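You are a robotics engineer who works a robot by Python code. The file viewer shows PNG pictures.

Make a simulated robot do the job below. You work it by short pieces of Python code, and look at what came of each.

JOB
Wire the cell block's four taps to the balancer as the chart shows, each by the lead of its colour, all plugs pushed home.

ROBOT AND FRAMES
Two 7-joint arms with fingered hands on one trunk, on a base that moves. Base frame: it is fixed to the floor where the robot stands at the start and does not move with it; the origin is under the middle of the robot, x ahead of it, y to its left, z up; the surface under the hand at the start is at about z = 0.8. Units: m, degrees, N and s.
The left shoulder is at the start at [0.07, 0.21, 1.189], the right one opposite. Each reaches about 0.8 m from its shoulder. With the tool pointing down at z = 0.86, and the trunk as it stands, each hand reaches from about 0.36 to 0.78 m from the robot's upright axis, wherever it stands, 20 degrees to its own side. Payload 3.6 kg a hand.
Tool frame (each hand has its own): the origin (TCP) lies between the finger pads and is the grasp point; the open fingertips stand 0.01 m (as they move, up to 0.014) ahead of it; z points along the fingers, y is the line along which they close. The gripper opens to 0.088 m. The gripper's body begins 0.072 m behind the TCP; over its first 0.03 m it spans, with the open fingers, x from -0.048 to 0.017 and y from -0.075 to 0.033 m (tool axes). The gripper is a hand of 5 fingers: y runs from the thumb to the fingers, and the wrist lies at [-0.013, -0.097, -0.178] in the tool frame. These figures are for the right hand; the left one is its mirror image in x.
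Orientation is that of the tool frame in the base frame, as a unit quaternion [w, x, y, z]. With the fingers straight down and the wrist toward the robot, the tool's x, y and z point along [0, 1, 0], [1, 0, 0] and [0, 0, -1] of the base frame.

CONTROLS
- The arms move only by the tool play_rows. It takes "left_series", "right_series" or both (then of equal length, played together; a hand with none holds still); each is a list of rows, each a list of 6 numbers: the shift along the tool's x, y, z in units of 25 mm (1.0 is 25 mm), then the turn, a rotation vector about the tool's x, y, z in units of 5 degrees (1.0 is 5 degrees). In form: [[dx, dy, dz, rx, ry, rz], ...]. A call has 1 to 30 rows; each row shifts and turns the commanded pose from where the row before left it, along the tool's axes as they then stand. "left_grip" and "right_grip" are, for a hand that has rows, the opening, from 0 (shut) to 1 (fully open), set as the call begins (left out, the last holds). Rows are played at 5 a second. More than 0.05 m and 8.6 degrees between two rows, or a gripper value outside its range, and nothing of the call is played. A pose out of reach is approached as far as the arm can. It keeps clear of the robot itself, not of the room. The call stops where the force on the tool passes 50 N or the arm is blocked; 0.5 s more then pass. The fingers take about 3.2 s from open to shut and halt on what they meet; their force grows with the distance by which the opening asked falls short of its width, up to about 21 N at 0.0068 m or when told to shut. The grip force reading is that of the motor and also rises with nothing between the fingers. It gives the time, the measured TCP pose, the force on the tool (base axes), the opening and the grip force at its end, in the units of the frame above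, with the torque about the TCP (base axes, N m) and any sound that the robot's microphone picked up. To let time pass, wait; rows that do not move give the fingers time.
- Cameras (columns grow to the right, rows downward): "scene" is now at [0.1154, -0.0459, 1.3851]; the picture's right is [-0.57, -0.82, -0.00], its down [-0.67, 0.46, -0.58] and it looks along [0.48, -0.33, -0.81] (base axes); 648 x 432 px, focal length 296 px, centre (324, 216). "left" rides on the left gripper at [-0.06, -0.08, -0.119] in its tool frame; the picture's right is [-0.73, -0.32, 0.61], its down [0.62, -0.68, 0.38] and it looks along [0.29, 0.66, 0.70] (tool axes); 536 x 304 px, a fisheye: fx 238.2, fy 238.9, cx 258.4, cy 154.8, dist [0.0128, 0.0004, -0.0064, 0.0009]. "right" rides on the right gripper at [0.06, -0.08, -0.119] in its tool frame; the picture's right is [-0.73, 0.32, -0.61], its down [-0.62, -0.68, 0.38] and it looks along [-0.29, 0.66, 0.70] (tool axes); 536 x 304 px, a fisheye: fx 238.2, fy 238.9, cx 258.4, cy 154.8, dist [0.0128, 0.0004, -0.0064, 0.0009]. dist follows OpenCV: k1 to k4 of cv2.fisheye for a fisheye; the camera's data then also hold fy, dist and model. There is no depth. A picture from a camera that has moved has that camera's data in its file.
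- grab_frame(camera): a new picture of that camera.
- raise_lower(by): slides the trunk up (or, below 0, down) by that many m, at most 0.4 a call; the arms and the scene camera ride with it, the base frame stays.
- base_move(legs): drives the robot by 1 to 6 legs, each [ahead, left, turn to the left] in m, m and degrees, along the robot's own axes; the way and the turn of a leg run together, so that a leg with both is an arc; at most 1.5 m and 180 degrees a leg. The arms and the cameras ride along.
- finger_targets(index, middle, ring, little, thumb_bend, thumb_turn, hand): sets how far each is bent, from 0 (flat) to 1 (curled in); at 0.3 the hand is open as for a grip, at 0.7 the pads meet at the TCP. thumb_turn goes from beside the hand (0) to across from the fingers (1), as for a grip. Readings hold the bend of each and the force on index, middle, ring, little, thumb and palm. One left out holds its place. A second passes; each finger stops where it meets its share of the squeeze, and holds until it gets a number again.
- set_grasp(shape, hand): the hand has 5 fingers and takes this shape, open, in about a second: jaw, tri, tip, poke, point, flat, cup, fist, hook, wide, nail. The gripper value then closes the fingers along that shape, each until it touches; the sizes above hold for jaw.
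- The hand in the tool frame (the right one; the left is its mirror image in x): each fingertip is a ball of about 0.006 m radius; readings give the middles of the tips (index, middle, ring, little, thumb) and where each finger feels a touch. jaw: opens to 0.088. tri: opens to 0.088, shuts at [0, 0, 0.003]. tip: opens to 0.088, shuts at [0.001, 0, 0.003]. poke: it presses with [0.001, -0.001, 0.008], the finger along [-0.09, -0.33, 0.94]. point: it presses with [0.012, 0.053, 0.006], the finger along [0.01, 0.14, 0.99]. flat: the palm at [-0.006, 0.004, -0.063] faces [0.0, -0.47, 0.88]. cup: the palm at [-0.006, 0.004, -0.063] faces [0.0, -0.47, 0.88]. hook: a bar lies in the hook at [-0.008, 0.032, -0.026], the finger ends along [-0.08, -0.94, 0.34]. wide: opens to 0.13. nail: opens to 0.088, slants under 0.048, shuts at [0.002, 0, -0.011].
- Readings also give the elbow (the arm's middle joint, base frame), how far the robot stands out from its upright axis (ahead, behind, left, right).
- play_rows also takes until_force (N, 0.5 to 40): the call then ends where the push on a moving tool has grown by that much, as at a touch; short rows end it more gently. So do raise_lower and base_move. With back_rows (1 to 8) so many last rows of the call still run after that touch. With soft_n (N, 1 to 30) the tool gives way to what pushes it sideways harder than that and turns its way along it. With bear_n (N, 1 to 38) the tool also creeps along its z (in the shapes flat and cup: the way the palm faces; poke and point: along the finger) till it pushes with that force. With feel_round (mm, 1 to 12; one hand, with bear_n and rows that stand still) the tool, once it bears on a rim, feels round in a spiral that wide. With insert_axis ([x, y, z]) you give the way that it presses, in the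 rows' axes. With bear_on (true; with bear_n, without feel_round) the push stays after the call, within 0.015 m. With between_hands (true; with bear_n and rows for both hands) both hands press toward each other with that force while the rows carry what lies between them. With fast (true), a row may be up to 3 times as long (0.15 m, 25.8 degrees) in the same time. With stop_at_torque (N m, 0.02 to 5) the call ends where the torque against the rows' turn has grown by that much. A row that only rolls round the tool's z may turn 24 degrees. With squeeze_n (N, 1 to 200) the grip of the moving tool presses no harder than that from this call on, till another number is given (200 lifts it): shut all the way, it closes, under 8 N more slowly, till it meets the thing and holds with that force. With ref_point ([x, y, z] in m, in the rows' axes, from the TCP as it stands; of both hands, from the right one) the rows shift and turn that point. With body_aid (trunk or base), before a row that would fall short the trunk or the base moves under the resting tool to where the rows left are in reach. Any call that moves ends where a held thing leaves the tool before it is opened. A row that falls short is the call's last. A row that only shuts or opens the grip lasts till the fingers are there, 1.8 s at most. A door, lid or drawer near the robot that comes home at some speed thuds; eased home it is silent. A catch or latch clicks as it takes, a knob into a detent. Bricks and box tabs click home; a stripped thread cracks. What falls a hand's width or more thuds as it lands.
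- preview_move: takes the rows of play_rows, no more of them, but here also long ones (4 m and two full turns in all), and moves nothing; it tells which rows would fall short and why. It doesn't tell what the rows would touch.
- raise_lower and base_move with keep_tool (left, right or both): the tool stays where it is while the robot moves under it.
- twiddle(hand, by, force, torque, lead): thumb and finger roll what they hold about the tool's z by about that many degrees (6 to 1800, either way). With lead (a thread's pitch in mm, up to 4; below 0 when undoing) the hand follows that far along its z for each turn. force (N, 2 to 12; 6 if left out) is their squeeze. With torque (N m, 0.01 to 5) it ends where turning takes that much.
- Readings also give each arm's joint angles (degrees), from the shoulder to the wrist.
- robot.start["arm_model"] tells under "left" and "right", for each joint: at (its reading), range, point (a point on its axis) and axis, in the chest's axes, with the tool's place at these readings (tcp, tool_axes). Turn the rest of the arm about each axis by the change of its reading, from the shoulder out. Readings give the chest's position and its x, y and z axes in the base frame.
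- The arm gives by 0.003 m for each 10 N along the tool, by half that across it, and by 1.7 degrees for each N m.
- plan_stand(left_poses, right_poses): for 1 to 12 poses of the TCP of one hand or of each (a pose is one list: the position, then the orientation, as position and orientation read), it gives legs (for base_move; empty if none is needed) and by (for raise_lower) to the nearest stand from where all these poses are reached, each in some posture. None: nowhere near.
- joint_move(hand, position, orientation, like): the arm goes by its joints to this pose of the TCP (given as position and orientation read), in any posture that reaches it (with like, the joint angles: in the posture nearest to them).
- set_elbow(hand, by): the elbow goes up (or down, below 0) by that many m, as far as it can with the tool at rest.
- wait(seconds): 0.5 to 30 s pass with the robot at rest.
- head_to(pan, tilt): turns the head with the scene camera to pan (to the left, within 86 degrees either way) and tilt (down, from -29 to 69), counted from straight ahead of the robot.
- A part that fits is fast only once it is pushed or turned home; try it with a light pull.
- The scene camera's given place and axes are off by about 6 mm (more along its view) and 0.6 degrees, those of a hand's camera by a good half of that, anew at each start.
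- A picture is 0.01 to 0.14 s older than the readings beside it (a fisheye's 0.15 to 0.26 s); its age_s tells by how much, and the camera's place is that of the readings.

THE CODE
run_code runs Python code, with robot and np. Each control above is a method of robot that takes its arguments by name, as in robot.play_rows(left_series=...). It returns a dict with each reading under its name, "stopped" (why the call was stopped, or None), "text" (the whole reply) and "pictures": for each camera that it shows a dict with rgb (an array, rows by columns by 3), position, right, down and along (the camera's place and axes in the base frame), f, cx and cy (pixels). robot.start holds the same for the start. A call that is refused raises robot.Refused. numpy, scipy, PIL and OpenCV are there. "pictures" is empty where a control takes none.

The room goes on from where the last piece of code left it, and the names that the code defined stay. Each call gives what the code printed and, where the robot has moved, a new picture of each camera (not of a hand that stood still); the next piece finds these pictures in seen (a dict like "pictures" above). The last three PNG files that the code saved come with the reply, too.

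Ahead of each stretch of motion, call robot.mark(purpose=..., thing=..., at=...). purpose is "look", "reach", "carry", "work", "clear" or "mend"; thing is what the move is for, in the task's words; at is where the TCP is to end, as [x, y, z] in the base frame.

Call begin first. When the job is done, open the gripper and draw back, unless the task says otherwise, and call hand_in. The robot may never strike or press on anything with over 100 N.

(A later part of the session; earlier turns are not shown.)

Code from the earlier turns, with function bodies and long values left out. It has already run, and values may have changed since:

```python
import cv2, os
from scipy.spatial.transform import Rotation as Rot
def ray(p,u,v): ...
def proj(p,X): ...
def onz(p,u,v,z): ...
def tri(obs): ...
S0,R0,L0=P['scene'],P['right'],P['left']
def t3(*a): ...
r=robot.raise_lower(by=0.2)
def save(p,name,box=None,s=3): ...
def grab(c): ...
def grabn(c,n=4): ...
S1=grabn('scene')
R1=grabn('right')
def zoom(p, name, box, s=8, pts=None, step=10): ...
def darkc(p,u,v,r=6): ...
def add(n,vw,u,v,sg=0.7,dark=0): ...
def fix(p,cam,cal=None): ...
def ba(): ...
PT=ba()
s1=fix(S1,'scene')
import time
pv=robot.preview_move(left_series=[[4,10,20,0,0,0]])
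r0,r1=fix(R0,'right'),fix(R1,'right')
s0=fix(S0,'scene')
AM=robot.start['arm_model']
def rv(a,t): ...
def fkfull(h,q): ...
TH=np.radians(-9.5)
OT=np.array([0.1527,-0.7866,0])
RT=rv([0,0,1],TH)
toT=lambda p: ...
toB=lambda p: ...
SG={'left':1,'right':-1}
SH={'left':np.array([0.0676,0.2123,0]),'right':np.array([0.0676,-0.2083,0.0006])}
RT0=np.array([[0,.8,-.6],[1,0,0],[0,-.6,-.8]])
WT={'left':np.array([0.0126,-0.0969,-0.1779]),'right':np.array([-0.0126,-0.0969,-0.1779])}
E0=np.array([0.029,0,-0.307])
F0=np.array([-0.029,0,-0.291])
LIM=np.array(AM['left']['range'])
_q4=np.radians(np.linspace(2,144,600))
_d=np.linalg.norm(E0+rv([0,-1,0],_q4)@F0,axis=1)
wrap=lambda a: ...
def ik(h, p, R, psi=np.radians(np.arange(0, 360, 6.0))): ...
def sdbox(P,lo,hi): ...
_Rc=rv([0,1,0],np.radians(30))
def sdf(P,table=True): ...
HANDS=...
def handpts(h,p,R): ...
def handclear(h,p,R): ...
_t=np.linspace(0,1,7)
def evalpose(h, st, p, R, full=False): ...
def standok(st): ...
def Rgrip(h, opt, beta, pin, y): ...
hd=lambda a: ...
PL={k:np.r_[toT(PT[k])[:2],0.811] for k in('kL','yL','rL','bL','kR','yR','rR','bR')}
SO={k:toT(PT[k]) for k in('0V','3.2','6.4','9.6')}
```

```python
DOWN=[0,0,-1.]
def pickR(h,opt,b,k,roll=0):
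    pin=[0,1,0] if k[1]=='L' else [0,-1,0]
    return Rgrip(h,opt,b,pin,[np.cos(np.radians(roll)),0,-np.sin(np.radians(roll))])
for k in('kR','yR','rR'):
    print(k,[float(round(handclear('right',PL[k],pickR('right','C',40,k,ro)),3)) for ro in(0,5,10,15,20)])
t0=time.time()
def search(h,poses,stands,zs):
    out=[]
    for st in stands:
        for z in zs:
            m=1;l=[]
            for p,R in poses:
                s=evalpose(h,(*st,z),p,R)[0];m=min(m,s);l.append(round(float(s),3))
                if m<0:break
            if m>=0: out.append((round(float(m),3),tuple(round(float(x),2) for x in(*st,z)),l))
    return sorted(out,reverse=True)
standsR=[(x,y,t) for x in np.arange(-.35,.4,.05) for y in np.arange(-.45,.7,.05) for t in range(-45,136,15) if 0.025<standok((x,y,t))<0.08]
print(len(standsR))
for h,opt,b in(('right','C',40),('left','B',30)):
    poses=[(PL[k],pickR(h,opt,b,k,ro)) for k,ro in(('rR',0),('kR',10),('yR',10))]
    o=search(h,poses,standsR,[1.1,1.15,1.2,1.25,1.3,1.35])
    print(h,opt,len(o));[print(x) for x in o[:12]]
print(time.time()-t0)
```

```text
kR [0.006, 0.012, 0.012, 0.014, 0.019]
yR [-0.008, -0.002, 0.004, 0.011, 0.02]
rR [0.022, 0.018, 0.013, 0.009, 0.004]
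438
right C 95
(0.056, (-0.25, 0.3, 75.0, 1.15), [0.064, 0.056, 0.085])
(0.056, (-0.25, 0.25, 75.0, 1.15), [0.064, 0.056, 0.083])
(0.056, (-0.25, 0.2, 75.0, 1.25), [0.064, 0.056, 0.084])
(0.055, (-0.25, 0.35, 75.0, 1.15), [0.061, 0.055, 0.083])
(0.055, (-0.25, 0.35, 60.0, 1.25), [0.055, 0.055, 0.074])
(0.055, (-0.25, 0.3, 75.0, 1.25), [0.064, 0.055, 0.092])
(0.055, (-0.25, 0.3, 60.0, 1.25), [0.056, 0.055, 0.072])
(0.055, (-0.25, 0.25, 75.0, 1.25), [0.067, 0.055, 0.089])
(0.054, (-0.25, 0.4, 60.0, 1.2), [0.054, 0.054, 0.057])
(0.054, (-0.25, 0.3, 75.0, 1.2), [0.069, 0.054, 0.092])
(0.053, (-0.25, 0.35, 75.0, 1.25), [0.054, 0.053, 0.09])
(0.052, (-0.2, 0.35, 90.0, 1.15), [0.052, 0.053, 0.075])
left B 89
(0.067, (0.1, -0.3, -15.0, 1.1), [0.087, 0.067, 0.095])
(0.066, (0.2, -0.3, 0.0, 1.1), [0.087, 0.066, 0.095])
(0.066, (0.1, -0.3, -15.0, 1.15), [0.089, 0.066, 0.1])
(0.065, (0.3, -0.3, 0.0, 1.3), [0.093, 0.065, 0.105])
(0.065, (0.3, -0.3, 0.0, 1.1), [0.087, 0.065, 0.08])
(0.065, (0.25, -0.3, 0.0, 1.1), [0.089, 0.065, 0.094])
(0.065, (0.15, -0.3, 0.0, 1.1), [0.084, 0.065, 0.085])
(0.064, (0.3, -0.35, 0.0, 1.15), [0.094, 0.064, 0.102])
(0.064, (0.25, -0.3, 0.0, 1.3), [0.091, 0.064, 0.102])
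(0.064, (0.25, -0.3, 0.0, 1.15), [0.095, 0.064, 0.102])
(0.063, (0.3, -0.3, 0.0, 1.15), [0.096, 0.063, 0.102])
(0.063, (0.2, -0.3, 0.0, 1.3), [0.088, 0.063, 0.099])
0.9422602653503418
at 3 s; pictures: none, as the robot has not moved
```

```python
def insR(h,opt,b,zh):
    # zh: heading of tool z (deg, table frame)
    left=(h=='right')==(opt=='B')
    return Rgrip(h,opt,b,DOWN,hd(zh+(90 if left else -90)))
up=lambda d:np.array([0,0,d])
print(insR('right','B',30,-90),insR('left','B',30,90))
for k in('0V','6.4','3.2','9.6'): print(k,{zh:float(round(handclear('right',SO[k]+up(.022),insR('right','B',30,zh)),3)) for zh in range(-140,41,20)})
for k in('B0','B1','B2','B3'): print(k,{zh:float(round(handclear('left',SO[k]+up(.022),insR('left','B',30,zh)),3)) for zh in range(60,221,20)})
standsL=[(x,y,t) for x in np.arange(-.35,-.1,.025) for y in np.arange(.6,1.4,.05) for t in range(-60,91,10) if 0.025<standok((x,y,t))<0.08]
poses=[(PL[k],pickR('right','B',30,k)) for k in('rL','kL','yL','bL')]+[(SO[k]+up(.03),insR('right','B',30,zh)) for k,zh in(('0V',-70),('6.4',-60),('3.2',-85),('9.6',-95))]
o=search('right',poses,standsL,[1.05,1.1,1.15,1.2,1.25,1.3,1.35]);print(len(o));[print(x) for x in o[:15]]
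poses=[(PL[k],pickR('left','B',30,k)) for k in('rR','kR','yR')]+[(SO[k]+up(.03),insR('left','B',30,zh)) for k,zh in(('B0',110),('B3',110),('B0',170))]
o=search('left',poses,standsR,[1.05,1.1,1.15,1.2,1.25,1.3,1.35]);print(len(o));[print(x) for x in o[:15]]
poses+=[(np.array([.03,.28,.811]),pickR('left','B',30,'bR'))]
o=search('left',poses,standsR,[1.05,1.1,1.15,1.2,1.25,1.3,1.35]);print(len(o));[print(x) for x in o[:15]]
```

```text
[[ 0.     1.     0.   ]
 [ 0.5    0.    -0.866]
 [-0.866  0.    -0.5  ]] [[ 0.     1.     0.   ]
 [ 0.5    0.     0.866]
 [ 0.866  0.    -0.5  ]]
0V {-140: 0.026, -120: 0.026, -100: 0.027, -80: 0.027, -60: 0.027, -40: 0.01, -20: 0.009, 0: 0.008, 20: 0.008, 40: 0.014}
6.4 {-140: 0.027, -120: 0.027, -100: 0.027, -80: 0.011, -60: 0.009, -40: 0.011, -20: 0.01, 0: 0.018, 20: 0.027, 40: 0.027}
3.2 {-140: 0.027, -120: 0.027, -100: 0.027, -80: 0.027, -60: 0.02, -40: -0.006, -20: -0.007, 0: -0.026, 20: 0.006, 40: 0.027}
9.6 {-140: 0.015, -120: 0.02, -100: 0.014, -80: 0.011, -60: -0.021, -40: -0.006, -20: -0.007, 0: -0.026, 20: 0.006, 40: 0.027}
B0 {60: -0.035, 80: -0.033, 100: 0.009, 120: 0.009, 140: 0.009, 160: 0.013, 180: 0.027, 200: 0.027, 220: 0.028}
B1 {60: -0.035, 80: -0.033, 100: 0.009, 120: 0.009, 140: 0.009, 160: 0.013, 180: 0.027, 200: 0.027, 220: 0.027}
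B2 {60: -0.035, 80: 0.004, 100: 0.009, 120: 0.013, 140: 0.01, 160: 0.013, 180: 0.027, 200: 0.027, 220: 0.027}
B3 {60: -0.018, 80: 0.027, 100: 0.027, 120: 0.027, 140: 0.027, 160: 0.019, 180: 0.027, 200: 0.027, 220: 0.027}
76
(0.031, (-0.25, 0.65, 60.0, 1.25), [0.042, 0.076, 0.072, 0.034, 0.052, 0.056, 0.031, 0.039])
(0.031, (-0.25, 0.6, 70.0, 1.25), [0.042, 0.09, 0.071, 0.033, 0.06, 0.052, 0.031, 0.038])
(0.03, (-0.25, 0.75, 50.0, 1.25), [0.041, 0.073, 0.077, 0.037, 0.053, 0.066, 0.03, 0.047])
(0.026, (-0.22, 0.65, 70.0, 1.3), [0.046, 0.084, 0.075, 0.028, 0.063, 0.056, 0.026, 0.037])
(0.025, (-0.25, 0.7, 60.0, 1.25), [0.049, 0.079, 0.078, 0.025, 0.059, 0.061, 0.025, 0.039])
(0.023, (-0.25, 0.8, 50.0, 1.25), [0.04, 0.082, 0.077, 0.023, 0.062, 0.075, 0.031, 0.054])
(0.022, (-0.22, 0.8, 70.0, 1.3), [0.038, 0.089, 0.072, 0.022, 0.074, 0.063, 0.035, 0.065])
(0.022, (-0.22, 0.75, 70.0, 1.3), [0.054, 0.083, 0.074, 0.022, 0.065, 0.058, 0.027, 0.05])
(0.022, (-0.22, 0.7, 70.0, 1.3), [0.051, 0.085, 0.079, 0.022, 0.062, 0.052, 0.023, 0.041])
(0.022, (-0.22, 0.65, 80.0, 1.3), [0.049, 0.089, 0.077, 0.022, 0.063, 0.056, 0.024, 0.041])
(0.022, (-0.25, 0.65, 70.0, 1.25), [0.049, 0.093, 0.077, 0.022, 0.064, 0.056, 0.023, 0.036])
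(0.021, (-0.25, 0.75, 60.0, 1.25), [0.053, 0.084, 0.072, 0.021, 0.066, 0.065, 0.024, 0.045])
(0.019, (-0.22, 0.6, 80.0, 1.3), [0.044, 0.091, 0.072, 0.019, 0.065, 0.055, 0.028, 0.038])
(0.017, (-0.25, 0.85, 40.0, 1.2), [0.054, 0.065, 0.073, 0.017, 0.059, 0.078, 0.033, 0.058])
(0.016, (-0.22, 0.6, 90.0, 1.3), [0.038, 0.095, 0.072, 0.016, 0.068, 0.054, 0.029, 0.044])
58
(0.046, (0.15, -0.3, 0.0, 1.3), [0.085, 0.049, 0.084, 0.046, 0.056, 0.07])
(0.039, (0.1, -0.3, 0.0, 1.25), [0.077, 0.059, 0.066, 0.046, 0.039, 0.078])
(0.036, (0.2, -0.3, 0.0, 1.3), [0.088, 0.063, 0.086, 0.052, 0.036, 0.058])
(0.034, (0.25, -0.35, 15.0, 1.25), [0.081, 0.055, 0.073, 0.053, 0.034, 0.045])
(0.034, (0.1, -0.3, -15.0, 1.25), [0.085, 0.064, 0.085, 0.07, 0.034, 0.092])
(0.028, (0.05, -0.3, 0.0, 1.2), [0.05, 0.028, 0.031, 0.041, 0.031, 0.078])
(0.027, (0.15, -0.3, 0.0, 1.25), [0.081, 0.061, 0.074, 0.053, 0.027, 0.064])
(0.025, (0.15, -0.35, 15.0, 1.2), [0.054, 0.025, 0.033, 0.044, 0.029, 0.059])
(0.023, (0.2, -0.35, -15.0, 1.2), [0.091, 0.029, 0.079, 0.054, 0.023, 0.088])
(0.023, (0.15, -0.35, -15.0, 1.2), [0.088, 0.031, 0.084, 0.058, 0.023, 0.084])
(0.021, (0.2, -0.3, 0.0, 1.25), [0.085, 0.06, 0.085, 0.05, 0.021, 0.054])
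(0.021, (0.05, -0.3, -15.0, 1.2), [0.076, 0.059, 0.078, 0.074, 0.021, 0.104])
(0.02, (0.25, -0.35, 30.0, 1.2), [0.051, 0.031, 0.037, 0.045, 0.02, 0.035])
(0.018, (-0.1, -0.25, -30.0, 1.05), [0.067, 0.018, 0.066, 0.069, 0.019, 0.085])
(0.017, (0.25, -0.3, 0.0, 1.3), [0.091, 0.063, 0.089, 0.043, 0.017, 0.046])
9
(0.013, (-0.0, -0.3, 0.0, 1.1), [0.028, 0.013, 0.024, 0.051, 0.016, 0.081, 0.032])
(0.013, (-0.0, -0.3, 0.0, 1.05), [0.03, 0.013, 0.039, 0.057, 0.014, 0.078, 0.024])
(0.013, (-0.1, -0.25, -15.0, 1.05), [0.034, 0.013, 0.036, 0.061, 0.035, 0.066, 0.036])
(0.012, (-0.1, -0.25, -15.0, 1.1), [0.033, 0.012, 0.029, 0.061, 0.036, 0.069, 0.034])
(0.011, (-0.0, -0.3, 0.0, 1.15), [0.029, 0.011, 0.021, 0.043, 0.021, 0.081, 0.034])
(0.01, (-0.05, -0.3, -15.0, 1.05), [0.034, 0.012, 0.054, 0.073, 0.02, 0.083, 0.01])
(0.007, (0.05, -0.3, 0.0, 1.2), [0.05, 0.028, 0.031, 0.041, 0.031, 0.078, 0.007])
(0.007, (0.05, -0.3, 0.0, 1.15), [0.022, 0.007, 0.016, 0.044, 0.012, 0.077, 0.017])
(0.002, (-0.05, -0.3, -15.0, 1.1), [0.026, 0.002, 0.04, 0.08, 0.028, 0.079, 0.017])
at 3 s; pictures: none, as the robot has not moved
```

```python
standsF=[(x,y,t) for x in np.arange(-.3,-.1,.02) for y in np.arange(.3,1.0,.025) for t in range(-50,31,5) if 0.025<standok((x,y,t))<0.06]
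print(len(standsF))
zs=[1.05,1.1,1.15,1.2,1.25,1.3,1.35,1.39]
pA=[(PL[k],pickR('left','C',45,k)) for k in('rL','kL','yL')]
pB=[(SO[k]+up(.03),insR('left','C',45,zh)) for k,zh in(('0V',-70),('6.4',-70),('3.2',-70),('9.6',-70))]
pC=[(SO[k]+up(.03),insR('right','B',60,zh)) for k,zh in(('B0',0),('B3',0))]
pD=[(SO[k]+up(.03),insR('right','C',50,zh)) for k,zh in(('B0',90),('B3',90))]
out=[]
for st in standsF:
    a=search('left',pA,[st],zs)
    if not a: continue
    b=search('left',pB,[st],zs);c=search('right',pC,[st],zs);d=search('right',pD,[st],zs);e=search('left',[(PL['bL'],pickR('left','C',45,'bL'))],[st],zs)
    f=lambda a:(a[0][0],a[0][1][3]) if a else (-1,0)
    out.append((min(f(a)[0],f(b)[0],max(f(c)[0],f(d)[0])),np.round(st,3).tolist(),f(a),f(b),f(c),f(d),f(e)))
for x in sorted(out,reverse=True)[:20]: print(x)
for b in (50,60,70,80):
  for k in('B0','B3'): print(b,k,{zh:float(round(handclear('right',SO[k]+up(.022),insR('right','B',b,zh)),3)) for zh in range(-140,61,20)})
o=search('left',pA+pB,standsF,zs);print(len(o));[print(x) for x in o[:8]]
```

```text
888
(0.019, [-0.18, 0.4, 0.0], (0.024, 1.05), (0.075, 1.39), (0.019, 1.39), (-1, 0), (0.051, 1.39))
(0.018, [-0.18, 0.525, 0.0], (0.034, 1.05), (0.069, 1.39), (0.018, 1.39), (-1, 0), (-1, 0))
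(0.018, [-0.18, 0.425, 0.0], (0.028, 1.05), (0.075, 1.39), (0.018, 1.39), (-1, 0), (0.03, 1.35))
(0.017, [-0.18, 0.45, 0.0], (0.03, 1.05), (0.074, 1.39), (0.017, 1.39), (-1, 0), (0.011, 1.35))
(0.016, [-0.18, 0.475, 0.0], (0.032, 1.05), (0.072, 1.39), (0.016, 1.39), (-1, 0), (-1, 0))
(0.015, [-0.18, 0.5, 0.0], (0.034, 1.05), (0.072, 1.39), (0.015, 1.39), (-1, 0), (-1, 0))
(0.014, [-0.2, 0.425, -5.0], (0.026, 1.05), (0.075, 1.39), (0.014, 1.39), (-1, 0), (0.037, 1.39))
(0.013, [-0.2, 0.55, -10.0], (0.038, 1.05), (0.062, 1.39), (0.013, 1.39), (-1, 0), (-1, 0))
(0.013, [-0.2, 0.5, -5.0], (0.032, 1.05), (0.072, 1.39), (0.013, 1.39), (-1, 0), (-1, 0))
(0.013, [-0.2, 0.45, -5.0], (0.029, 1.05), (0.075, 1.39), (0.013, 1.39), (-1, 0), (0.018, 1.39))
(0.012, [-0.2, 0.575, -10.0], (0.035, 1.1), (0.059, 1.39), (0.012, 1.35), (-1, 0), (-1, 0))
(0.012, [-0.2, 0.5, -10.0], (0.039, 1.05), (0.071, 1.39), (0.012, 1.39), (-1, 0), (-1, 0))
(0.012, [-0.2, 0.475, -5.0], (0.031, 1.05), (0.072, 1.39), (0.012, 1.39), (-1, 0), (-1, 0))
(0.012, [-0.2, 0.425, -10.0], (0.033, 1.05), (0.075, 1.39), (0.012, 1.39), (-1, 0), (0.042, 1.35))
(0.012, [-0.2, 0.4, -10.0], (0.03, 1.05), (0.075, 1.39), (0.012, 1.39), (-1, 0), (0.061, 1.39))
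(0.012, [-0.2, 0.375, -10.0], (0.026, 1.05), (0.078, 1.39), (0.012, 1.39), (-1, 0), (0.072, 1.39))
(0.012, [-0.2, 0.35, -10.0], (0.018, 1.05), (0.078, 1.39), (0.012, 1.39), (-1, 0), (0.072, 1.39))
(0.011, [-0.2, 0.6, -10.0], (0.033, 1.05), (0.065, 1.05), (0.011, 1.35), (-1, 0), (-1, 0))
(0.011, [-0.2, 0.525, -10.0], (0.041, 1.05), (0.066, 1.39), (0.011, 1.39), (-1, 0), (-1, 0))
(0.011, [-0.2, 0.45, -10.0], (0.035, 1.05), (0.074, 1.39), (0.011, 1.39), (-1, 0), (0.023, 1.39))
50 B0 {-140: -0.056, -120: -0.062, -100: -0.021, -80: -0.019, -60: -0.038, -40: -0.044, -20: -0.034, 0: -0.011, 20: 0.014, 40: 0.04, 60: 0.04}
50 B3 {-140: 0.04, -120: 0.04, -100: 0.014, -80: -0.019, -60: -0.038, -40: -0.044, -20: -0.034, 0: 0.009, 20: 0.04, 40: 0.04, 60: 0.04}
60 B0 {-140: -0.049, -120: -0.052, -100: -0.018, -80: -0.021, -60: -0.035, -40: -0.034, -20: -0.018, 0: 0.01, 20: 0.037, 40: 0.044, 60: 0.044}
60 B3 {-140: 0.044, -120: 0.043, -100: 0.006, -80: -0.021, -60: -0.035, -40: -0.034, -20: -0.017, 0: 0.024, 20: 0.044, 40: 0.044, 60: 0.044}
70 B0 {-140: -0.033, -120: -0.033, -100: -0.016, -80: -0.015, -60: -0.019, -40: -0.011, -20: 0.01, 0: 0.036, 20: 0.042, 40: 0.042, 60: 0.042}
70 B3 {-140: 0.042, -120: 0.029, -100: 0.002, -80: -0.015, -60: -0.019, -40: -0.011, -20: 0.013, 0: 0.042, 20: 0.042, 40: 0.042, 60: 0.042}
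80 B0 {-140: -0.017, -120: -0.017, -100: -0.002, -80: -0.008, -60: -0.002, -40: 0.013, -20: 0.023, 0: 0.038, 20: 0.038, 40: 0.038, 60: 0.038}
80 B3 {-140: 0.038, -120: 0.015, -100: -0.002, -80: -0.008, -60: -0.002, -40: 0.013, -20: 0.023, 0: 0.038, 20: 0.038, 40: 0.038, 60: 0.038}
607
(0.042, (-0.24, 0.7, -35.0, 1.15), [0.042, 0.043, 0.048, 0.067, 0.068, 0.044, 0.042])
(0.041, (-0.2, 0.53, -10.0, 1.05), [0.041, 0.046, 0.045, 0.097, 0.088, 0.047, 0.065])
(0.04, (-0.22, 0.55, -15.0, 1.05), [0.04, 0.042, 0.044, 0.094, 0.088, 0.052, 0.069])
(0.04, (-0.26, 0.55, -30.0, 1.05), [0.04, 0.044, 0.045, 0.103, 0.072, 0.043, 0.058])
(0.039, (-0.2, 0.5, -10.0, 1.05), [0.039, 0.046, 0.046, 0.099, 0.087, 0.043, 0.058])
(0.039, (-0.22, 0.53, -15.0, 1.05), [0.039, 0.042, 0.044, 0.091, 0.087, 0.047, 0.064])
(0.039, (-0.24, 0.68, -35.0, 1.15), [0.044, 0.043, 0.046, 0.073, 0.069, 0.039, 0.041])
(0.039, (-0.24, 0.58, -20.0, 1.05), [0.039, 0.039, 0.043, 0.091, 0.087, 0.057, 0.069])
at 3 s; pictures: none, as the robot has not moved
```

```python
standsB=[(x,y,t) for x in np.arange(-.36,-.1,.03) for y in np.arange(-.1,.6,.05) for t in range(-30,61,10) if 0.025<standok((x,y,t))<0.2]
print(len(standsB));t0=time.time()
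zs2=[1.2,1.25,1.3,1.35,1.39]
f=lambda a:(a[0][0],a[0][1][3]) if a else (-1,0)
cands=[(b,zh) for b in(50,65) for zh in range(40,200,20) if handclear('right',SO['B2']+up(.024),insR('right','C',b,zh))>0.005]
print(cands)
out=[]
for st in standsB:
    best=(-1,0)
    for z in zs2:
        m=min(evalpose('left',(*st,z),PL['bL'],pickR('left','C',50,'bL'))[0],evalpose('right',(*st,z),PL['bR'],pickR('right','C',55,'bR'))[0])
        best=max(best,(round(float(m),3),z))
    a=max((f(search('left',[(SO['6.4']+up(.024),insR('left','C',50,zh))],[st],zs2)),zh) for zh in(-50,-70,-90))
    c=max((f(search('right',[(SO['B2']+up(.024),insR('right','C',b,zh))],[st],zs2)),b,zh) for b,zh in cands)
    out.append((min(best[0],a[0][0],c[0][0]),np.round(st,3).tolist(),best,a,c))
for x in sorted(out,reverse=True)[:20]: print(x)
print(time.time()-t0)
poses=[(PL[k],pickR('right','C',42,k,ro)) for k,ro in(('rR',0),('kR',10),('yR',12))]
for zh in(100,130,160):
    o=search('right',poses+[(SO[k]+up(.024),insR('right','C',42,zh)) for k in('B0','B3')],standsR,zs);print(zh,len(o));[print(x) for x in o[:5]]
```

```text
573
[(50, 100), (50, 120), (50, 140), (50, 160), (50, 180), (65, 100), (65, 120), (65, 140), (65, 160), (65, 180)]
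(0.043, [-0.27, 0.4, 10.0], (0.043, 1.39), ((0.087, 1.3), -70), ((0.052, 1.2), 50, 120))
(0.043, [-0.3, 0.4, 10.0], (0.051, 1.39), ((0.08, 1.25), -70), ((0.043, 1.2), 50, 120))
(0.042, [-0.27, 0.4, 20.0], (0.042, 1.39), ((0.063, 1.2), -70), ((0.057, 1.35), 65, 140))
(0.041, [-0.27, 0.4, 0.0], (0.041, 1.39), ((0.11, 1.25), -90), ((0.045, 1.2), 50, 120))
(0.04, [-0.3, 0.35, 20.0], (0.04, 1.39), ((0.053, 1.2), -50), ((0.06, 1.2), 50, 120))
(0.037, [-0.33, 0.35, 10.0], (0.037, 1.39), ((0.069, 1.25), -50), ((0.043, 1.2), 50, 120))
(0.036, [-0.24, 0.4, 20.0], (0.036, 1.39), ((0.08, 1.25), -70), ((0.072, 1.3), 65, 160))
(0.035, [-0.18, 0.4, 0.0], (0.035, 1.35), ((0.127, 1.39), -90), ((0.078, 1.2), 50, 140))
(0.035, [-0.21, 0.4, 0.0], (0.035, 1.39), ((0.124, 1.35), -90), ((0.064, 1.2), 50, 140))
(0.035, [-0.24, 0.4, 0.0], (0.035, 1.3), ((0.118, 1.3), -90), ((0.054, 1.2), 50, 120))
(0.034, [-0.24, 0.4, 10.0], (0.034, 1.39), ((0.109, 1.2), -90), ((0.062, 1.2), 50, 140))
(0.033, [-0.27, 0.35, 20.0], (0.033, 1.39), ((0.074, 1.2), -70), ((0.073, 1.2), 50, 140))
(0.032, [-0.24, 0.35, 30.0], (0.032, 1.39), ((0.045, 1.2), -50), ((0.093, 1.35), 65, 160))
(0.032, [-0.3, 0.4, 20.0], (0.048, 1.39), ((0.032, 1.2), -50), ((0.047, 1.3), 65, 140))
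(0.031, [-0.3, 0.4, 0.0], (0.048, 1.39), ((0.09, 1.35), -70), ((0.031, 1.2), 50, 120))
(0.03, [-0.3, 0.35, 10.0], (0.03, 1.39), ((0.079, 1.25), -70), ((0.055, 1.2), 50, 120))
(0.03, [-0.33, 0.4, 10.0], (0.057, 1.39), ((0.065, 1.2), -50), ((0.03, 1.2), 50, 120))
(0.029, [-0.24, 0.4, -10.0], (0.029, 1.39), ((0.124, 1.39), -90), ((0.044, 1.2), 50, 120))
(0.029, [-0.27, 0.4, -10.0], (0.038, 1.39), ((0.118, 1.3), -90), ((0.029, 1.2), 50, 120))
(0.027, [-0.24, 0.4, 30.0], (0.038, 1.39), ((0.027, 1.2), -70), ((0.08, 1.3), 65, 160))
11.77039885520935
100 91
(0.023, (-0.25, 0.15, 75.0, 1.05), [0.023, 0.039, 0.04, 0.026, 0.04])
(0.021, (-0.25, 0.2, 60.0, 1.05), [0.021, 0.024, 0.033, 0.026, 0.052])
(0.019, (-0.25, 0.25, 75.0, 1.25), [0.064, 0.05, 0.086, 0.019, 0.058])
(0.019, (-0.25, 0.25, 60.0, 1.05), [0.025, 0.036, 0.04, 0.019, 0.033])
(0.019, (-0.25, 0.2, 75.0, 1.25), [0.06, 0.052, 0.085, 0.019, 0.059])
130 72
(0.051, (-0.25, 0.35, 60.0, 1.2), [0.052, 0.051, 0.056, 0.068, 0.055])
(0.051, (-0.25, 0.3, 60.0, 1.25), [0.054, 0.051, 0.07, 0.077, 0.055])
(0.051, (-0.25, 0.25, 75.0, 1.15), [0.059, 0.051, 0.08, 0.069, 0.056])
(0.046, (-0.25, 0.3, 60.0, 1.2), [0.049, 0.046, 0.062, 0.072, 0.075])
(0.045, (-0.25, 0.2, 75.0, 1.25), [0.06, 0.052, 0.085, 0.082, 0.045])
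160 28
(0.041, (-0.25, 0.15, 75.0, 1.2), [0.052, 0.042, 0.06, 0.077, 0.041])
(0.036, (-0.25, 0.2, 60.0, 1.2), [0.04, 0.036, 0.053, 0.075, 0.041])
(0.032, (-0.25, 0.15, 75.0, 1.1), [0.037, 0.032, 0.053, 0.071, 0.033])
(0.029, (-0.25, 0.15, 75.0, 1.25), [0.044, 0.051, 0.075, 0.07, 0.029])
(0.026, (-0.25, 0.2, 60.0, 1.15), [0.027, 0.026, 0.034, 0.075, 0.039])
at 3 s; pictures: none, as the robot has not moved
```

```python
o=search('left',pA+pB,[(x,y,t) for x in(-.23,-.24,-.25,-.26) for y in np.arange(.55,.85,.025) for t in range(-55,-19,5) if standok((x,y,t))>0.03],[1.12,1.15,1.18,1.2]);[print(x) for x in o[:12]]
stA=(-0.245,0.70,-40,1.16)
for nm,(p,R) in zip(['rL','kL','yL','0V','6.4','3.2','9.6'],pA+pB):
    Q,E,cl,sc,jm,s=evalpose('left',stA,p,R,True)
    ii=np.where((Q[:,5]<0)&(Q[:,1]<90))[0]
    print(nm)
    for i in ii[::5]: print('  ',Q[i].round(0),E[i].round(2),cl[i].round(3),jm[i].round(0))
```

```text
(0.042, (-0.24, 0.73, -35.0, 1.12), [0.044, 0.044, 0.045, 0.071, 0.072, 0.042, 0.051])
(0.042, (-0.24, 0.7, -35.0, 1.15), [0.042, 0.043, 0.048, 0.067, 0.068, 0.044, 0.042])
(0.042, (-0.26, 0.78, -55.0, 1.18), [0.044, 0.058, 0.049, 0.07, 0.056, 0.044, 0.042])
(0.041, (-0.25, 0.7, -35.0, 1.12), [0.043, 0.043, 0.041, 0.069, 0.068, 0.045, 0.045])
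(0.041, (-0.26, 0.78, -55.0, 1.15), [0.045, 0.049, 0.046, 0.078, 0.06, 0.044, 0.041])
(0.04, (-0.24, 0.68, -30.0, 1.12), [0.043, 0.04, 0.041, 0.072, 0.075, 0.046, 0.05])
(0.04, (-0.25, 0.75, -40.0, 1.12), [0.043, 0.047, 0.046, 0.064, 0.07, 0.04, 0.045])
(0.04, (-0.25, 0.7, -40.0, 1.15), [0.044, 0.043, 0.046, 0.073, 0.067, 0.042, 0.04])
(0.039, (-0.24, 0.75, -40.0, 1.12), [0.045, 0.046, 0.042, 0.063, 0.067, 0.039, 0.045])
(0.039, (-0.24, 0.68, -35.0, 1.15), [0.044, 0.043, 0.046, 0.073, 0.069, 0.039, 0.041])
(0.039, (-0.25, 0.73, -40.0, 1.12), [0.044, 0.044, 0.041, 0.063, 0.063, 0.048, 0.039])
(0.039, (-0.26, 0.75, -45.0, 1.12), [0.044, 0.048, 0.044, 0.07, 0.062, 0.047, 0.039])
rL
   [ 50.  19.  15.  33. -53. -62.  16.] [0.19 0.75 0.98] 0.034 19.0
   [ 50.  27. -13.  33. -27. -68.  23.] [0.2  0.79 0.99] 0.04 13.0
   [ 54.  35. -45.  33.  -2. -70.  32.] [0.22 0.81 1.01] 0.044 11.0
   [ 63.  39. -79.  33.  24. -68.  41.] [0.24 0.82 1.05] 0.045 13.0
   [  74.   38. -114.   33.   49.  -63.   49.] [0.25 0.8  1.09] 0.043 18.0
   [ 81.  14. 143.  33. 153. -37.  42.] [0.22 0.69 1.1 ] 0.023 4.0
   [  68.    7.   93.   33. -136.  -40.   18.] [0.19 0.67 1.04] 0.011 19.0
   [  60.    8.   65.   33. -103.  -47.   12.] [0.18 0.69 1.01] 0.022 19.0
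   [ 53.  13.  38.  33. -74. -56.  12.] [0.18 0.72 0.98] 0.029 19.0
kL
   [ 20.  13.  32.  83. -42. -69.  -8.] [0.08 0.81 0.87] 0.014 12.0
   [ 12.  31.  12.  83. -24. -80.   9.] [0.1 0.9 0.9] 0.037 1.0
   [  91.   66. -134.   83.   38.  -72.   72.] [0.23 0.95 1.16] 0.138 9.0
   [ 90.   3. 133.  83.  84.  -9. 121.] [0.2  0.63 1.16] 0.048 14.0
   [ 74.  -8. 110.  83. -82. -12. -51.] [0.15 0.6  1.07] -0.009 15.0
   [ 54. -10.  84.  83. -72. -32. -39.] [0.11 0.62 0.98] -0.0 13.0
   [ 36.  -4.  58.  83. -59. -50. -26.] [0.08 0.69 0.91] 0.047 19.0
   [ 22.  10.  36.  83. -45. -66. -12.] [0.07 0.79 0.88] 0.015 15.0
yL
   [ 33.  14.  21.  63. -48. -70.   4.] [0.13 0.77 0.91] 0.049 11.0
   [ 31.  30.  -4.  63. -26. -80.  17.] [0.16 0.84 0.93] 0.066 1.0
   [  80.   51. -119.   63.   43.  -73.   63.] [0.25 0.88 1.12] 0.071 8.0
   [ 88.   3. 137.  63. 144. -21.  59.] [0.2  0.63 1.14] 0.018 10.0
   [  70.   -7.  100.   63. -126.  -25.    1.] [0.15 0.61 1.05] -0.011 16.0
   [ 55.  -6.  72.  63. -92. -41.  -9.] [0.12 0.63 0.98] 0.005 17.0
   [ 41.   2.  46.  63. -69. -56.  -5.] [0.12 0.69 0.93] 0.036 25.0
0V
   [ 36.  53. -21. 113.  27. -81. 104.] [0.2  0.93 1.01] 0.117 0.0
   [ 73.  70. -72. 113.  36. -67. 126.] [0.22 0.97 1.13] 0.138 14.0
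   [ 132.   62. -144.  113.   40.  -51.  150.] [0.21 0.95 1.26] 0.15 3.0
6.4
   [ 54.  48. -42. 104.  24. -81. 112.] [0.23 0.88 1.04] 0.08 0.0
   [ 89.  57. -90. 104.  36. -68. 134.] [0.25 0.9  1.16] 0.097 13.0
   [ 124.   48. -137.  104.   44.  -53.  155.] [0.23 0.88 1.27] 0.107 10.0
3.2
   [ 102.   66. -105.  131.   35.  -79.  149.] [0.23 0.95 1.19] 0.111 2.0
9.6
   [ 105.   50. -109.  120.   38.  -79.  155.] [0.25 0.87 1.21] 0.065 2.0
at 3 s; pictures: none, as the robot has not moved
```

```python
from scipy.spatial.transform import Slerp, RotationSpline
from scipy.interpolate import CubicSpline, PchipInterpolator
ST=dict(r)
def upd(r):
    ST.update({k:v for k,v in r.items() if k not in('pictures',)});return r
def q2R(q): return Rot.from_quat([q[1],q[2],q[3],q[0]]).as_matrix()
def R2q(R):
    q=Rot.from_matrix(R).as_quat();return [float(q[3]),float(q[0]),float(q[1]),float(q[2])]
def poseB(h,s=None):
    s=s or ST;return np.array(s[h+'_position'],float),q2R(s[h+'_orientation'])
def poseT(h,s=None):
    p,R=poseB(h,s);return toT(p),RT.T@R
def stand():
    c=toT(ST['chest position']);A=RT.T@np.array(ST['chest axes'])[0]
    return (c[0],c[1],np.degrees(np.arctan2(A[1],A[0])),c[2])
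def leg_to(st):
    c=stand();d=rv([0,0,1],np.radians(c[2])).T@np.array([st[0]-c[0],st[1]-c[1],0]);t=np.radians(st[2]-c[2])
    M=np.array([[np.sin(t),-(1-np.cos(t))],[1-np.cos(t),np.sin(t)]])/t if abs(t)>1e-6 else np.eye(2)
    a=np.linalg.solve(M,d[:2]);return [float(a[0]),float(a[1]),float(np.degrees(t))]
def mark(pur,thing,pT): robot.mark(purpose=pur,thing=thing,at=[round(float(x),3) for x in toB(pT)])
def show(h):
    p,R=poseT(h)
    print(h,'T',p,'F',ST[h+'_contact_force'],'M',ST[h+'_moment'],'open',ST[h+'_opening'],'gf',ST[h+'_grip_force'],'ff',ST[h+'_finger forces'],'q',ST[h+'_joint angles'],'elb',toT(ST[h+'_elbow']).round(3),'stopped',ST['stopped'],'t',ST['time_s'])
stA=(-0.24,0.66,-30,1.12)
print(stand(),leg_to(stA),standok(stA))
mark('reach','black lead',PL['kL'])
r=upd(robot.base_move(legs=[leg_to(stA)]));print(r['stopped'],stand(),r['robot x, y, heading'])
r=upd(robot.head_to(pan=30,tilt=42))
r=upd(robot.set_grasp(shape='tip',hand='left'));print(r['text'])
```

```text
(np.float64(-0.2775044108244913), np.float64(0.7482605040846082), np.float64(9.5), np.float64(1.3895)) [0.05366775633628733, -0.08178834441729248, -39.5] 0.03759618943233417
None (np.float64(-0.24270865236857875), np.float64(0.6596887524169474), np.float64(-30.648883904698447), np.float64(1.3896)) [0.0224, -0.0918, -40.3]
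time_s: 8.4
left_position: [0.4114, -0.5074, 1.3595]
left_orientation: [-0.002, 0.907, 0.422, 0.0]
left_contact_force: [0.2, 0.6, 0.3]
left_moment: [-0.04, -0.02, -0.01]
left_opening: 0.0881
left_grip_force: 0.0
left_shape: tip
left_bend: [0.31, 0.9, 0.92, 0.93, 0.33, 0.97]
left_finger forces: [0.1, 0.1, 0.0, 0.0, 0.0, 0.0]
left_fingertips: [[-0.0003, 0.0494, 0.0022], [0.0079, -0.0032, -0.036], [0.0211, -0.0065, -0.0416], [0.0295, -0.0076, -0.0477], [0.0, -0.0498, 0.001]]
left_joint angles: [115.2, 6.5, -95.9, 79.2, 79.8, -80.9, 74.2]
left_elbow: [0.4282, -0.1547, 1.5174]
right_position: [0.0186, -0.6111, 1.3042]
right_orientation: [-0.001, 0.906, 0.422, 0.001]
right_contact_force: [-0.5, -0.1, -0.2]
right_moment: [0.01, 0.0, -0.03]
right_opening: 0.0877
right_grip_force: 0.0
right_shape: jaw
right_bend: [0.3, 0.3, 0.3, 0.3, 0.3, 0.97]
right_finger forces: [0.0, 0.0, 0.1, 0.0, 0.0, 0.0]
right_fingertips: [[0.0048, 0.0488, 0.0018], [-0.0086, 0.0503, 0.0038], [-0.0231, 0.0492, -0.0005], [-0.0359, 0.0478, -0.0166], [-0.0001, -0.05, 0.0004]]
right_joint angles: [-66.0, 68.0, 94.4, 136.9, 87.8, -81.1, 25.3]
right_elbow: [-0.3114, -0.4695, 1.3539]
trunk travel left (down, up): [-0.925, 0.015]
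robot x, y, heading: [0.0224, -0.0918, -40.3]
stands out: [0.622, 0.267, 0.276, 0.571]
chest position: [0.0221, -0.0962, 1.3885]
chest axes: [[0.7644, -0.6447, -0.002], [0.6447, 0.7644, 0.0017], [0.0004, -0.0025, 1.0]]
head pan, tilt: [29.9, 42.0]
at 8 s; pictures: scene, right, left
```

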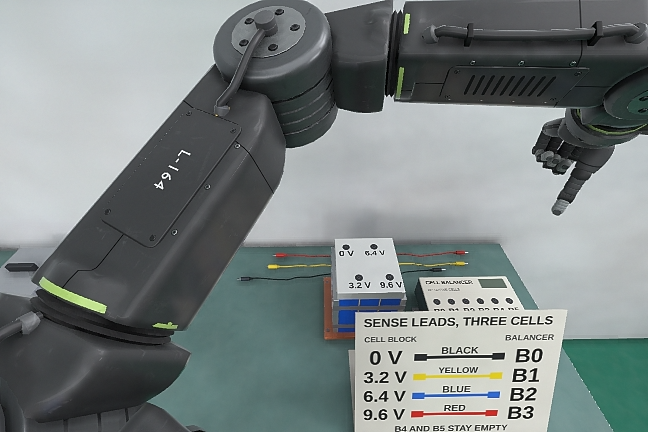

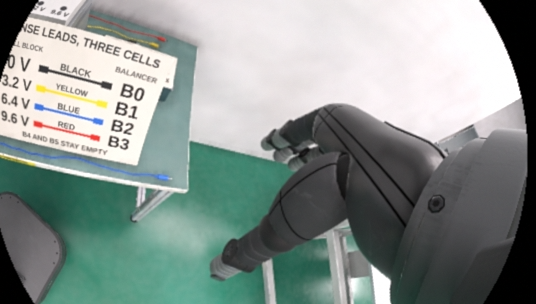

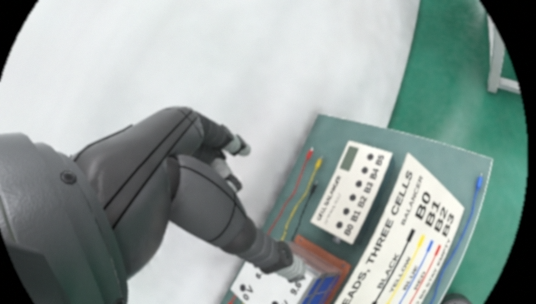

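```python
S2=grabn('scene');L2=grabn('left');R2=grabn('right')
allp=np.array(list(PT.values()))
zoom(S2,'a.png',(230,225,570,345),5,proj(fix(S2,'scene'),allp))
zoom(L2,'b.png',(270,120,440,270),8,proj(fix(L2,'left'),allp))
p,R=poseB('left')
zoom(S2,'c.png',(510,90,648,230),8,proj(fix(S2,'scene'),p+np.array(ST['left_fingertips'])@R.T))
```

```text
at 8 s; pictures: a.png, b.png, c.png
```

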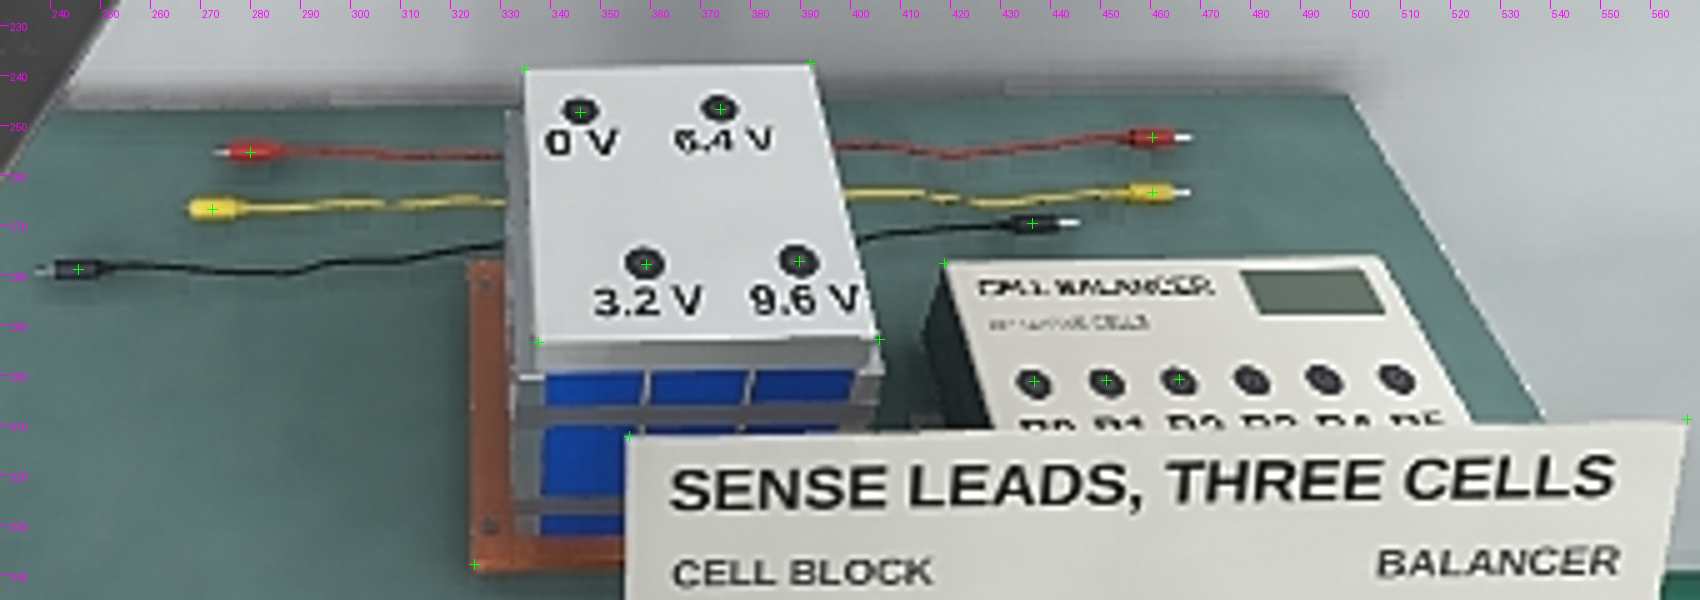

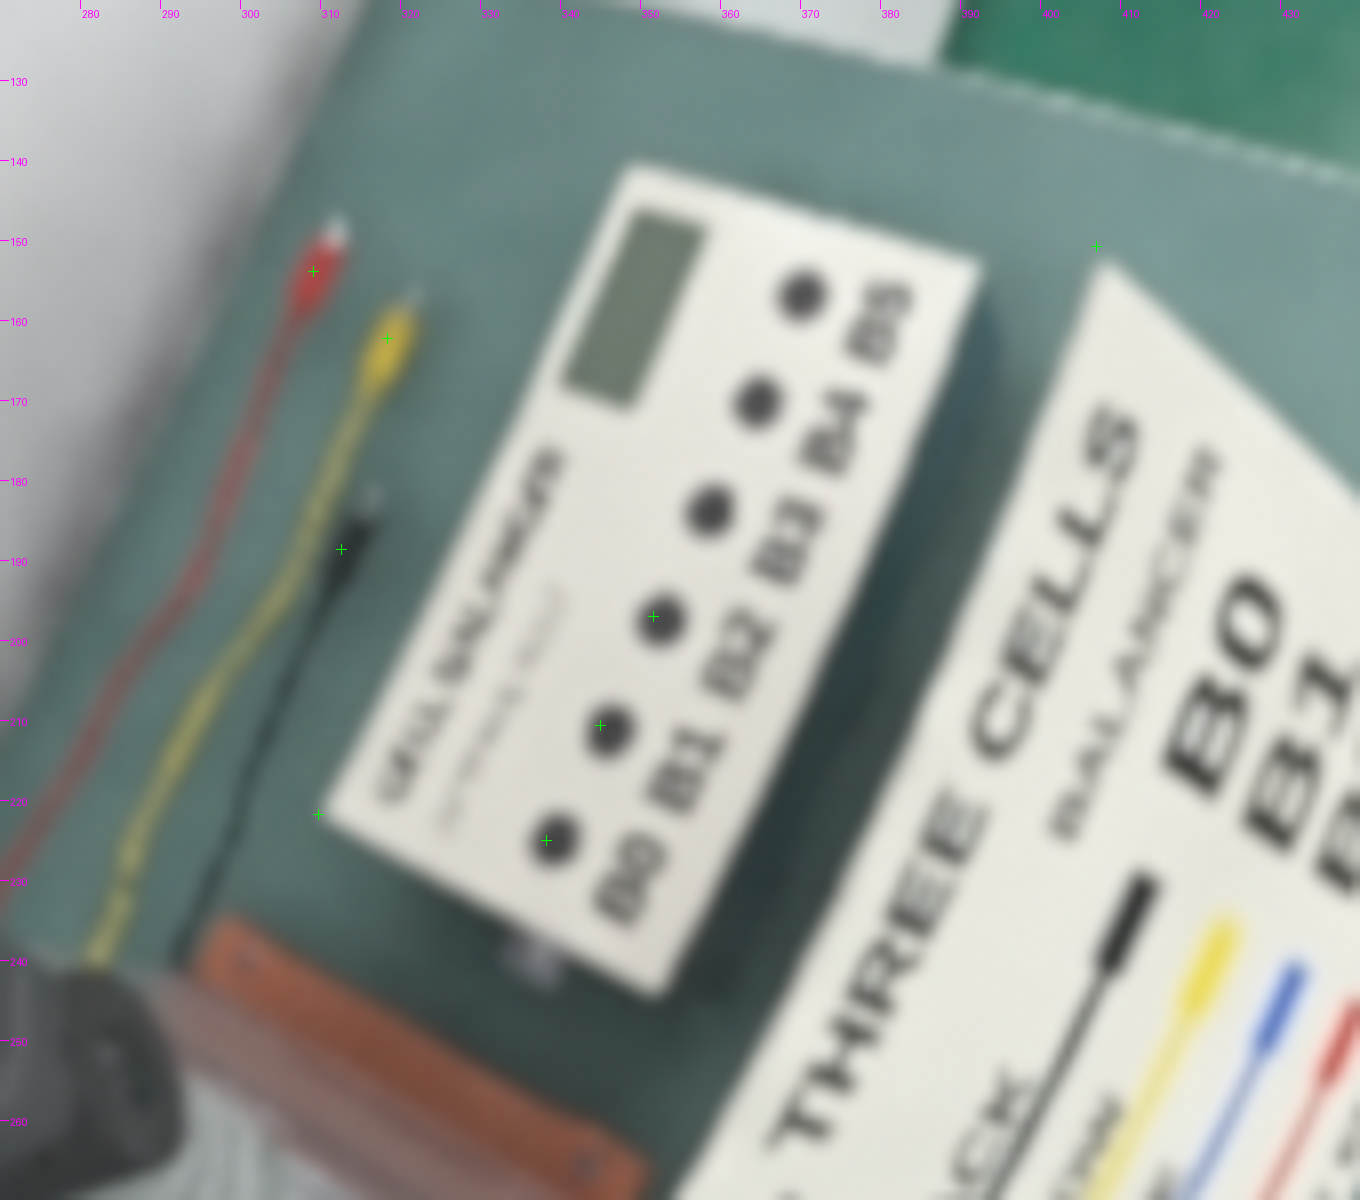

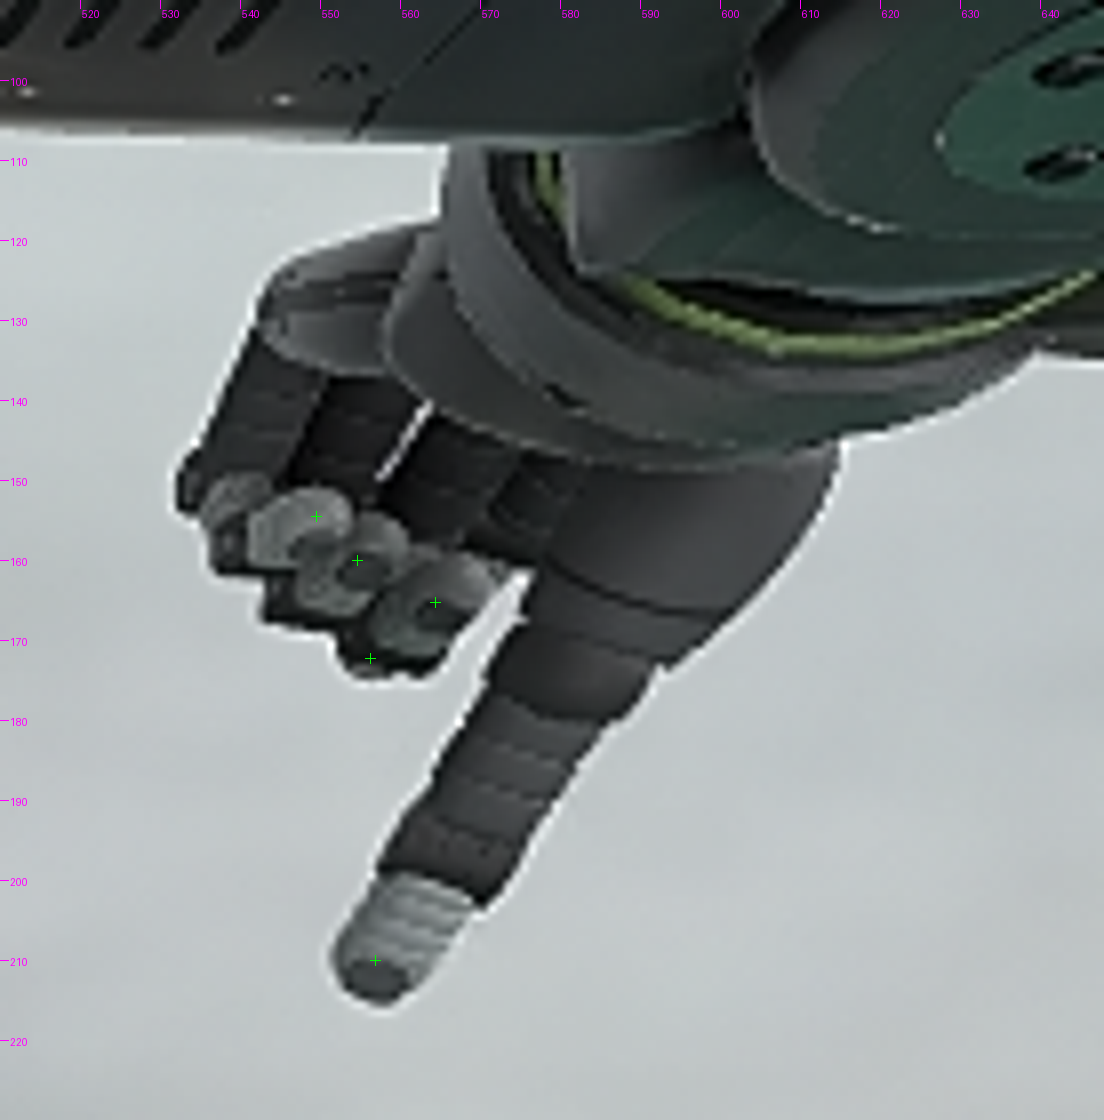

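```python
def path(way,n=None,vmax=0.04,wmax=7.5,ease=True,nmin=2):
    Ps=np.array([w[0] for w in way]);Rs=Rot.from_matrix(np.array([w[1] for w in way]))
    seg=np.maximum(np.linalg.norm(np.diff(Ps,axis=0),axis=1)/vmax,np.degrees((Rs[:-1].inv()*Rs[1:]).magnitude())/wmax)+1e-6
    s=np.r_[0,np.cumsum(seg)]
    fp=PchipInterpolator(s,Ps);fr=Slerp(s,Rs)
    def make(n):
        v=np.ones(n)
        if ease:
            k=min(3,n//2)
            for i in range(k): v[i]=v[-1-i]=(i+1)/(k+1)
        u=np.minimum(np.r_[0,np.cumsum(v)]/v.sum()*s[-1],s[-1])
        return fp(u),fr(u)
    if n is None:
        n=max(nmin,int(s[-1]))
        while True:
            p,R=make(n)
            if np.linalg.norm(np.diff(p,axis=0),axis=1).max()<=vmax*1.15 and np.degrees((R[:-1].inv()*R[1:]).magnitude()).max()<=wmax*1.1:break
            n+=1
    p,R=make(n);return list(zip(p,R.as_matrix()))
def rows_of(pl):
    return [[float(x) for x in np.r_[R0.T@(p1-p0)/0.025,np.degrees(Rot.from_matrix(R0.T@R1).as_rotvec())/5]] for (p0,R0),(p1,R1) in zip(pl[:-1],pl[1:])]
def sim(h,pl,st=None,q=None,every=3,verbose=True):
    st=st or stand();q=np.array(ST[h+'_joint angles'] if q is None else q)
    for i,(p,R) in enumerate(pl):
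        o=evalpose(h,st,p,R,True)
        if o is None: print(i,'unreachable',p);continue
        Q,E,cl,sc,jm,s=o
        j=(np.linalg.norm(Q-q,axis=1)+1.0*np.maximum(0,8-jm)).argmin();dq=np.abs(Q[j]-q).max();q=Q[j]
        if verbose and(i%every==0 or i==len(pl)-1 or dq>20): print(i,p.round(3),q.round(0),'elb',E[j].round(2),'arm %.3f self %.3f hand %.3f jm %.0f dq %.0f'%(cl[j],sc[j],handclear(h,p,R),jm[j],dq))
    return q
def prev(**pls):
    t=robot.preview_move(**{h+'_series':rows_of(pl) for h,pl in pls.items()})['text'];print(t.split('\n')[0] if t.startswith('every') else t);return t.startswith('every')
def play(h,pl,grip=None,**kw):
    a={h+'_series':rows_of(pl)}
    if grip is not None:a[h+'_grip']=grip
    r=upd(robot.play_rows(**a,**kw));show(h)
    ex=[l for l in r['text'].split('\n') if not l.startswith(('left_','right_','time_s','trunk','robot x','stands','chest','head'))]
    if ex:print(ex)
    return r
Rk=pickR('left','C',45,'kL')
pl=path([poseT('left'),(PL['kL']+up(0.32),Rk)])
print(len(pl));q=sim('left',pl);prev(left=pl)
st=(*stand()[:3],1.12)
sim('left',path([(PL['kL']+up(.05),Rk),(PL['kL'],Rk)]),st,q)
p,R=poseT('right');sim('right',[(p-up(.27),R)],st)
```

```text
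19
0 [0.209 0.318 1.36 ] [115.   6. -96.  78.  80. -81.  74.] elb [0.18 0.68 1.52] arm 0.384 self 0.068 hand 0.308 jm 0 dq 1
3 [0.235 0.375 1.337] [ 123.   12. -109.   88.   86.  -75.   77.] elb [0.18 0.72 1.55] arm 0.386 self 0.075 hand 0.291 jm 6 dq 7
6 [0.288 0.49  1.291] [ 128.   24. -124.  102.   84.  -74.   78.] elb [0.18 0.79 1.56] arm 0.379 self 0.095 hand 0.264 jm 7 dq 4
9 [0.341 0.605 1.245] [ 129.   36. -135.  109.   75.  -75.   76.] elb [0.19 0.85 1.55] arm 0.337 self 0.116 hand 0.236 jm 6 dq 4
12 [0.394 0.72  1.2  ] [ 127.   46. -146.  107.   63.  -76.   72.] elb [0.19 0.91 1.52] arm 0.307 self 0.134 hand 0.195 jm 1 dq 4
15 [0.447 0.835 1.154] [ 115.   59. -141.   97.   48.  -78.   64.] elb [0.19 0.96 1.45] arm 0.261 self 0.153 hand 0.144 jm 3 dq 4
18 [0.473 0.892 1.131] [ 107.   62. -137.   88.   42.  -76.   60.] elb [0.19 0.97 1.43] arm 0.238 self 0.157 hand 0.117 jm 5 dq 2
every row is in reach
0 [0.473 0.892 0.861] [ 106.   62. -137.   88.   42.  -75.   60.] elb [0.19 0.97 1.16] arm 0.156 self 0.157 hand 0.075 jm 6 dq 0
2 [0.473 0.892 0.811] [  93.   61. -129.   83.   38.  -73.   63.] elb [0.2  0.96 1.12] arm 0.132 self 0.156 hand 0.025 jm 8 dq 7
0 [-0.161  0.151  1.034] [ 39. 137. -42. 137. 109. -34.  17.] elb [-0.52  0.32  1.3 ] arm 0.467 self 0.129 hand 0.290 jm 7 dq 136
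at 8 s; pictures: scene
```

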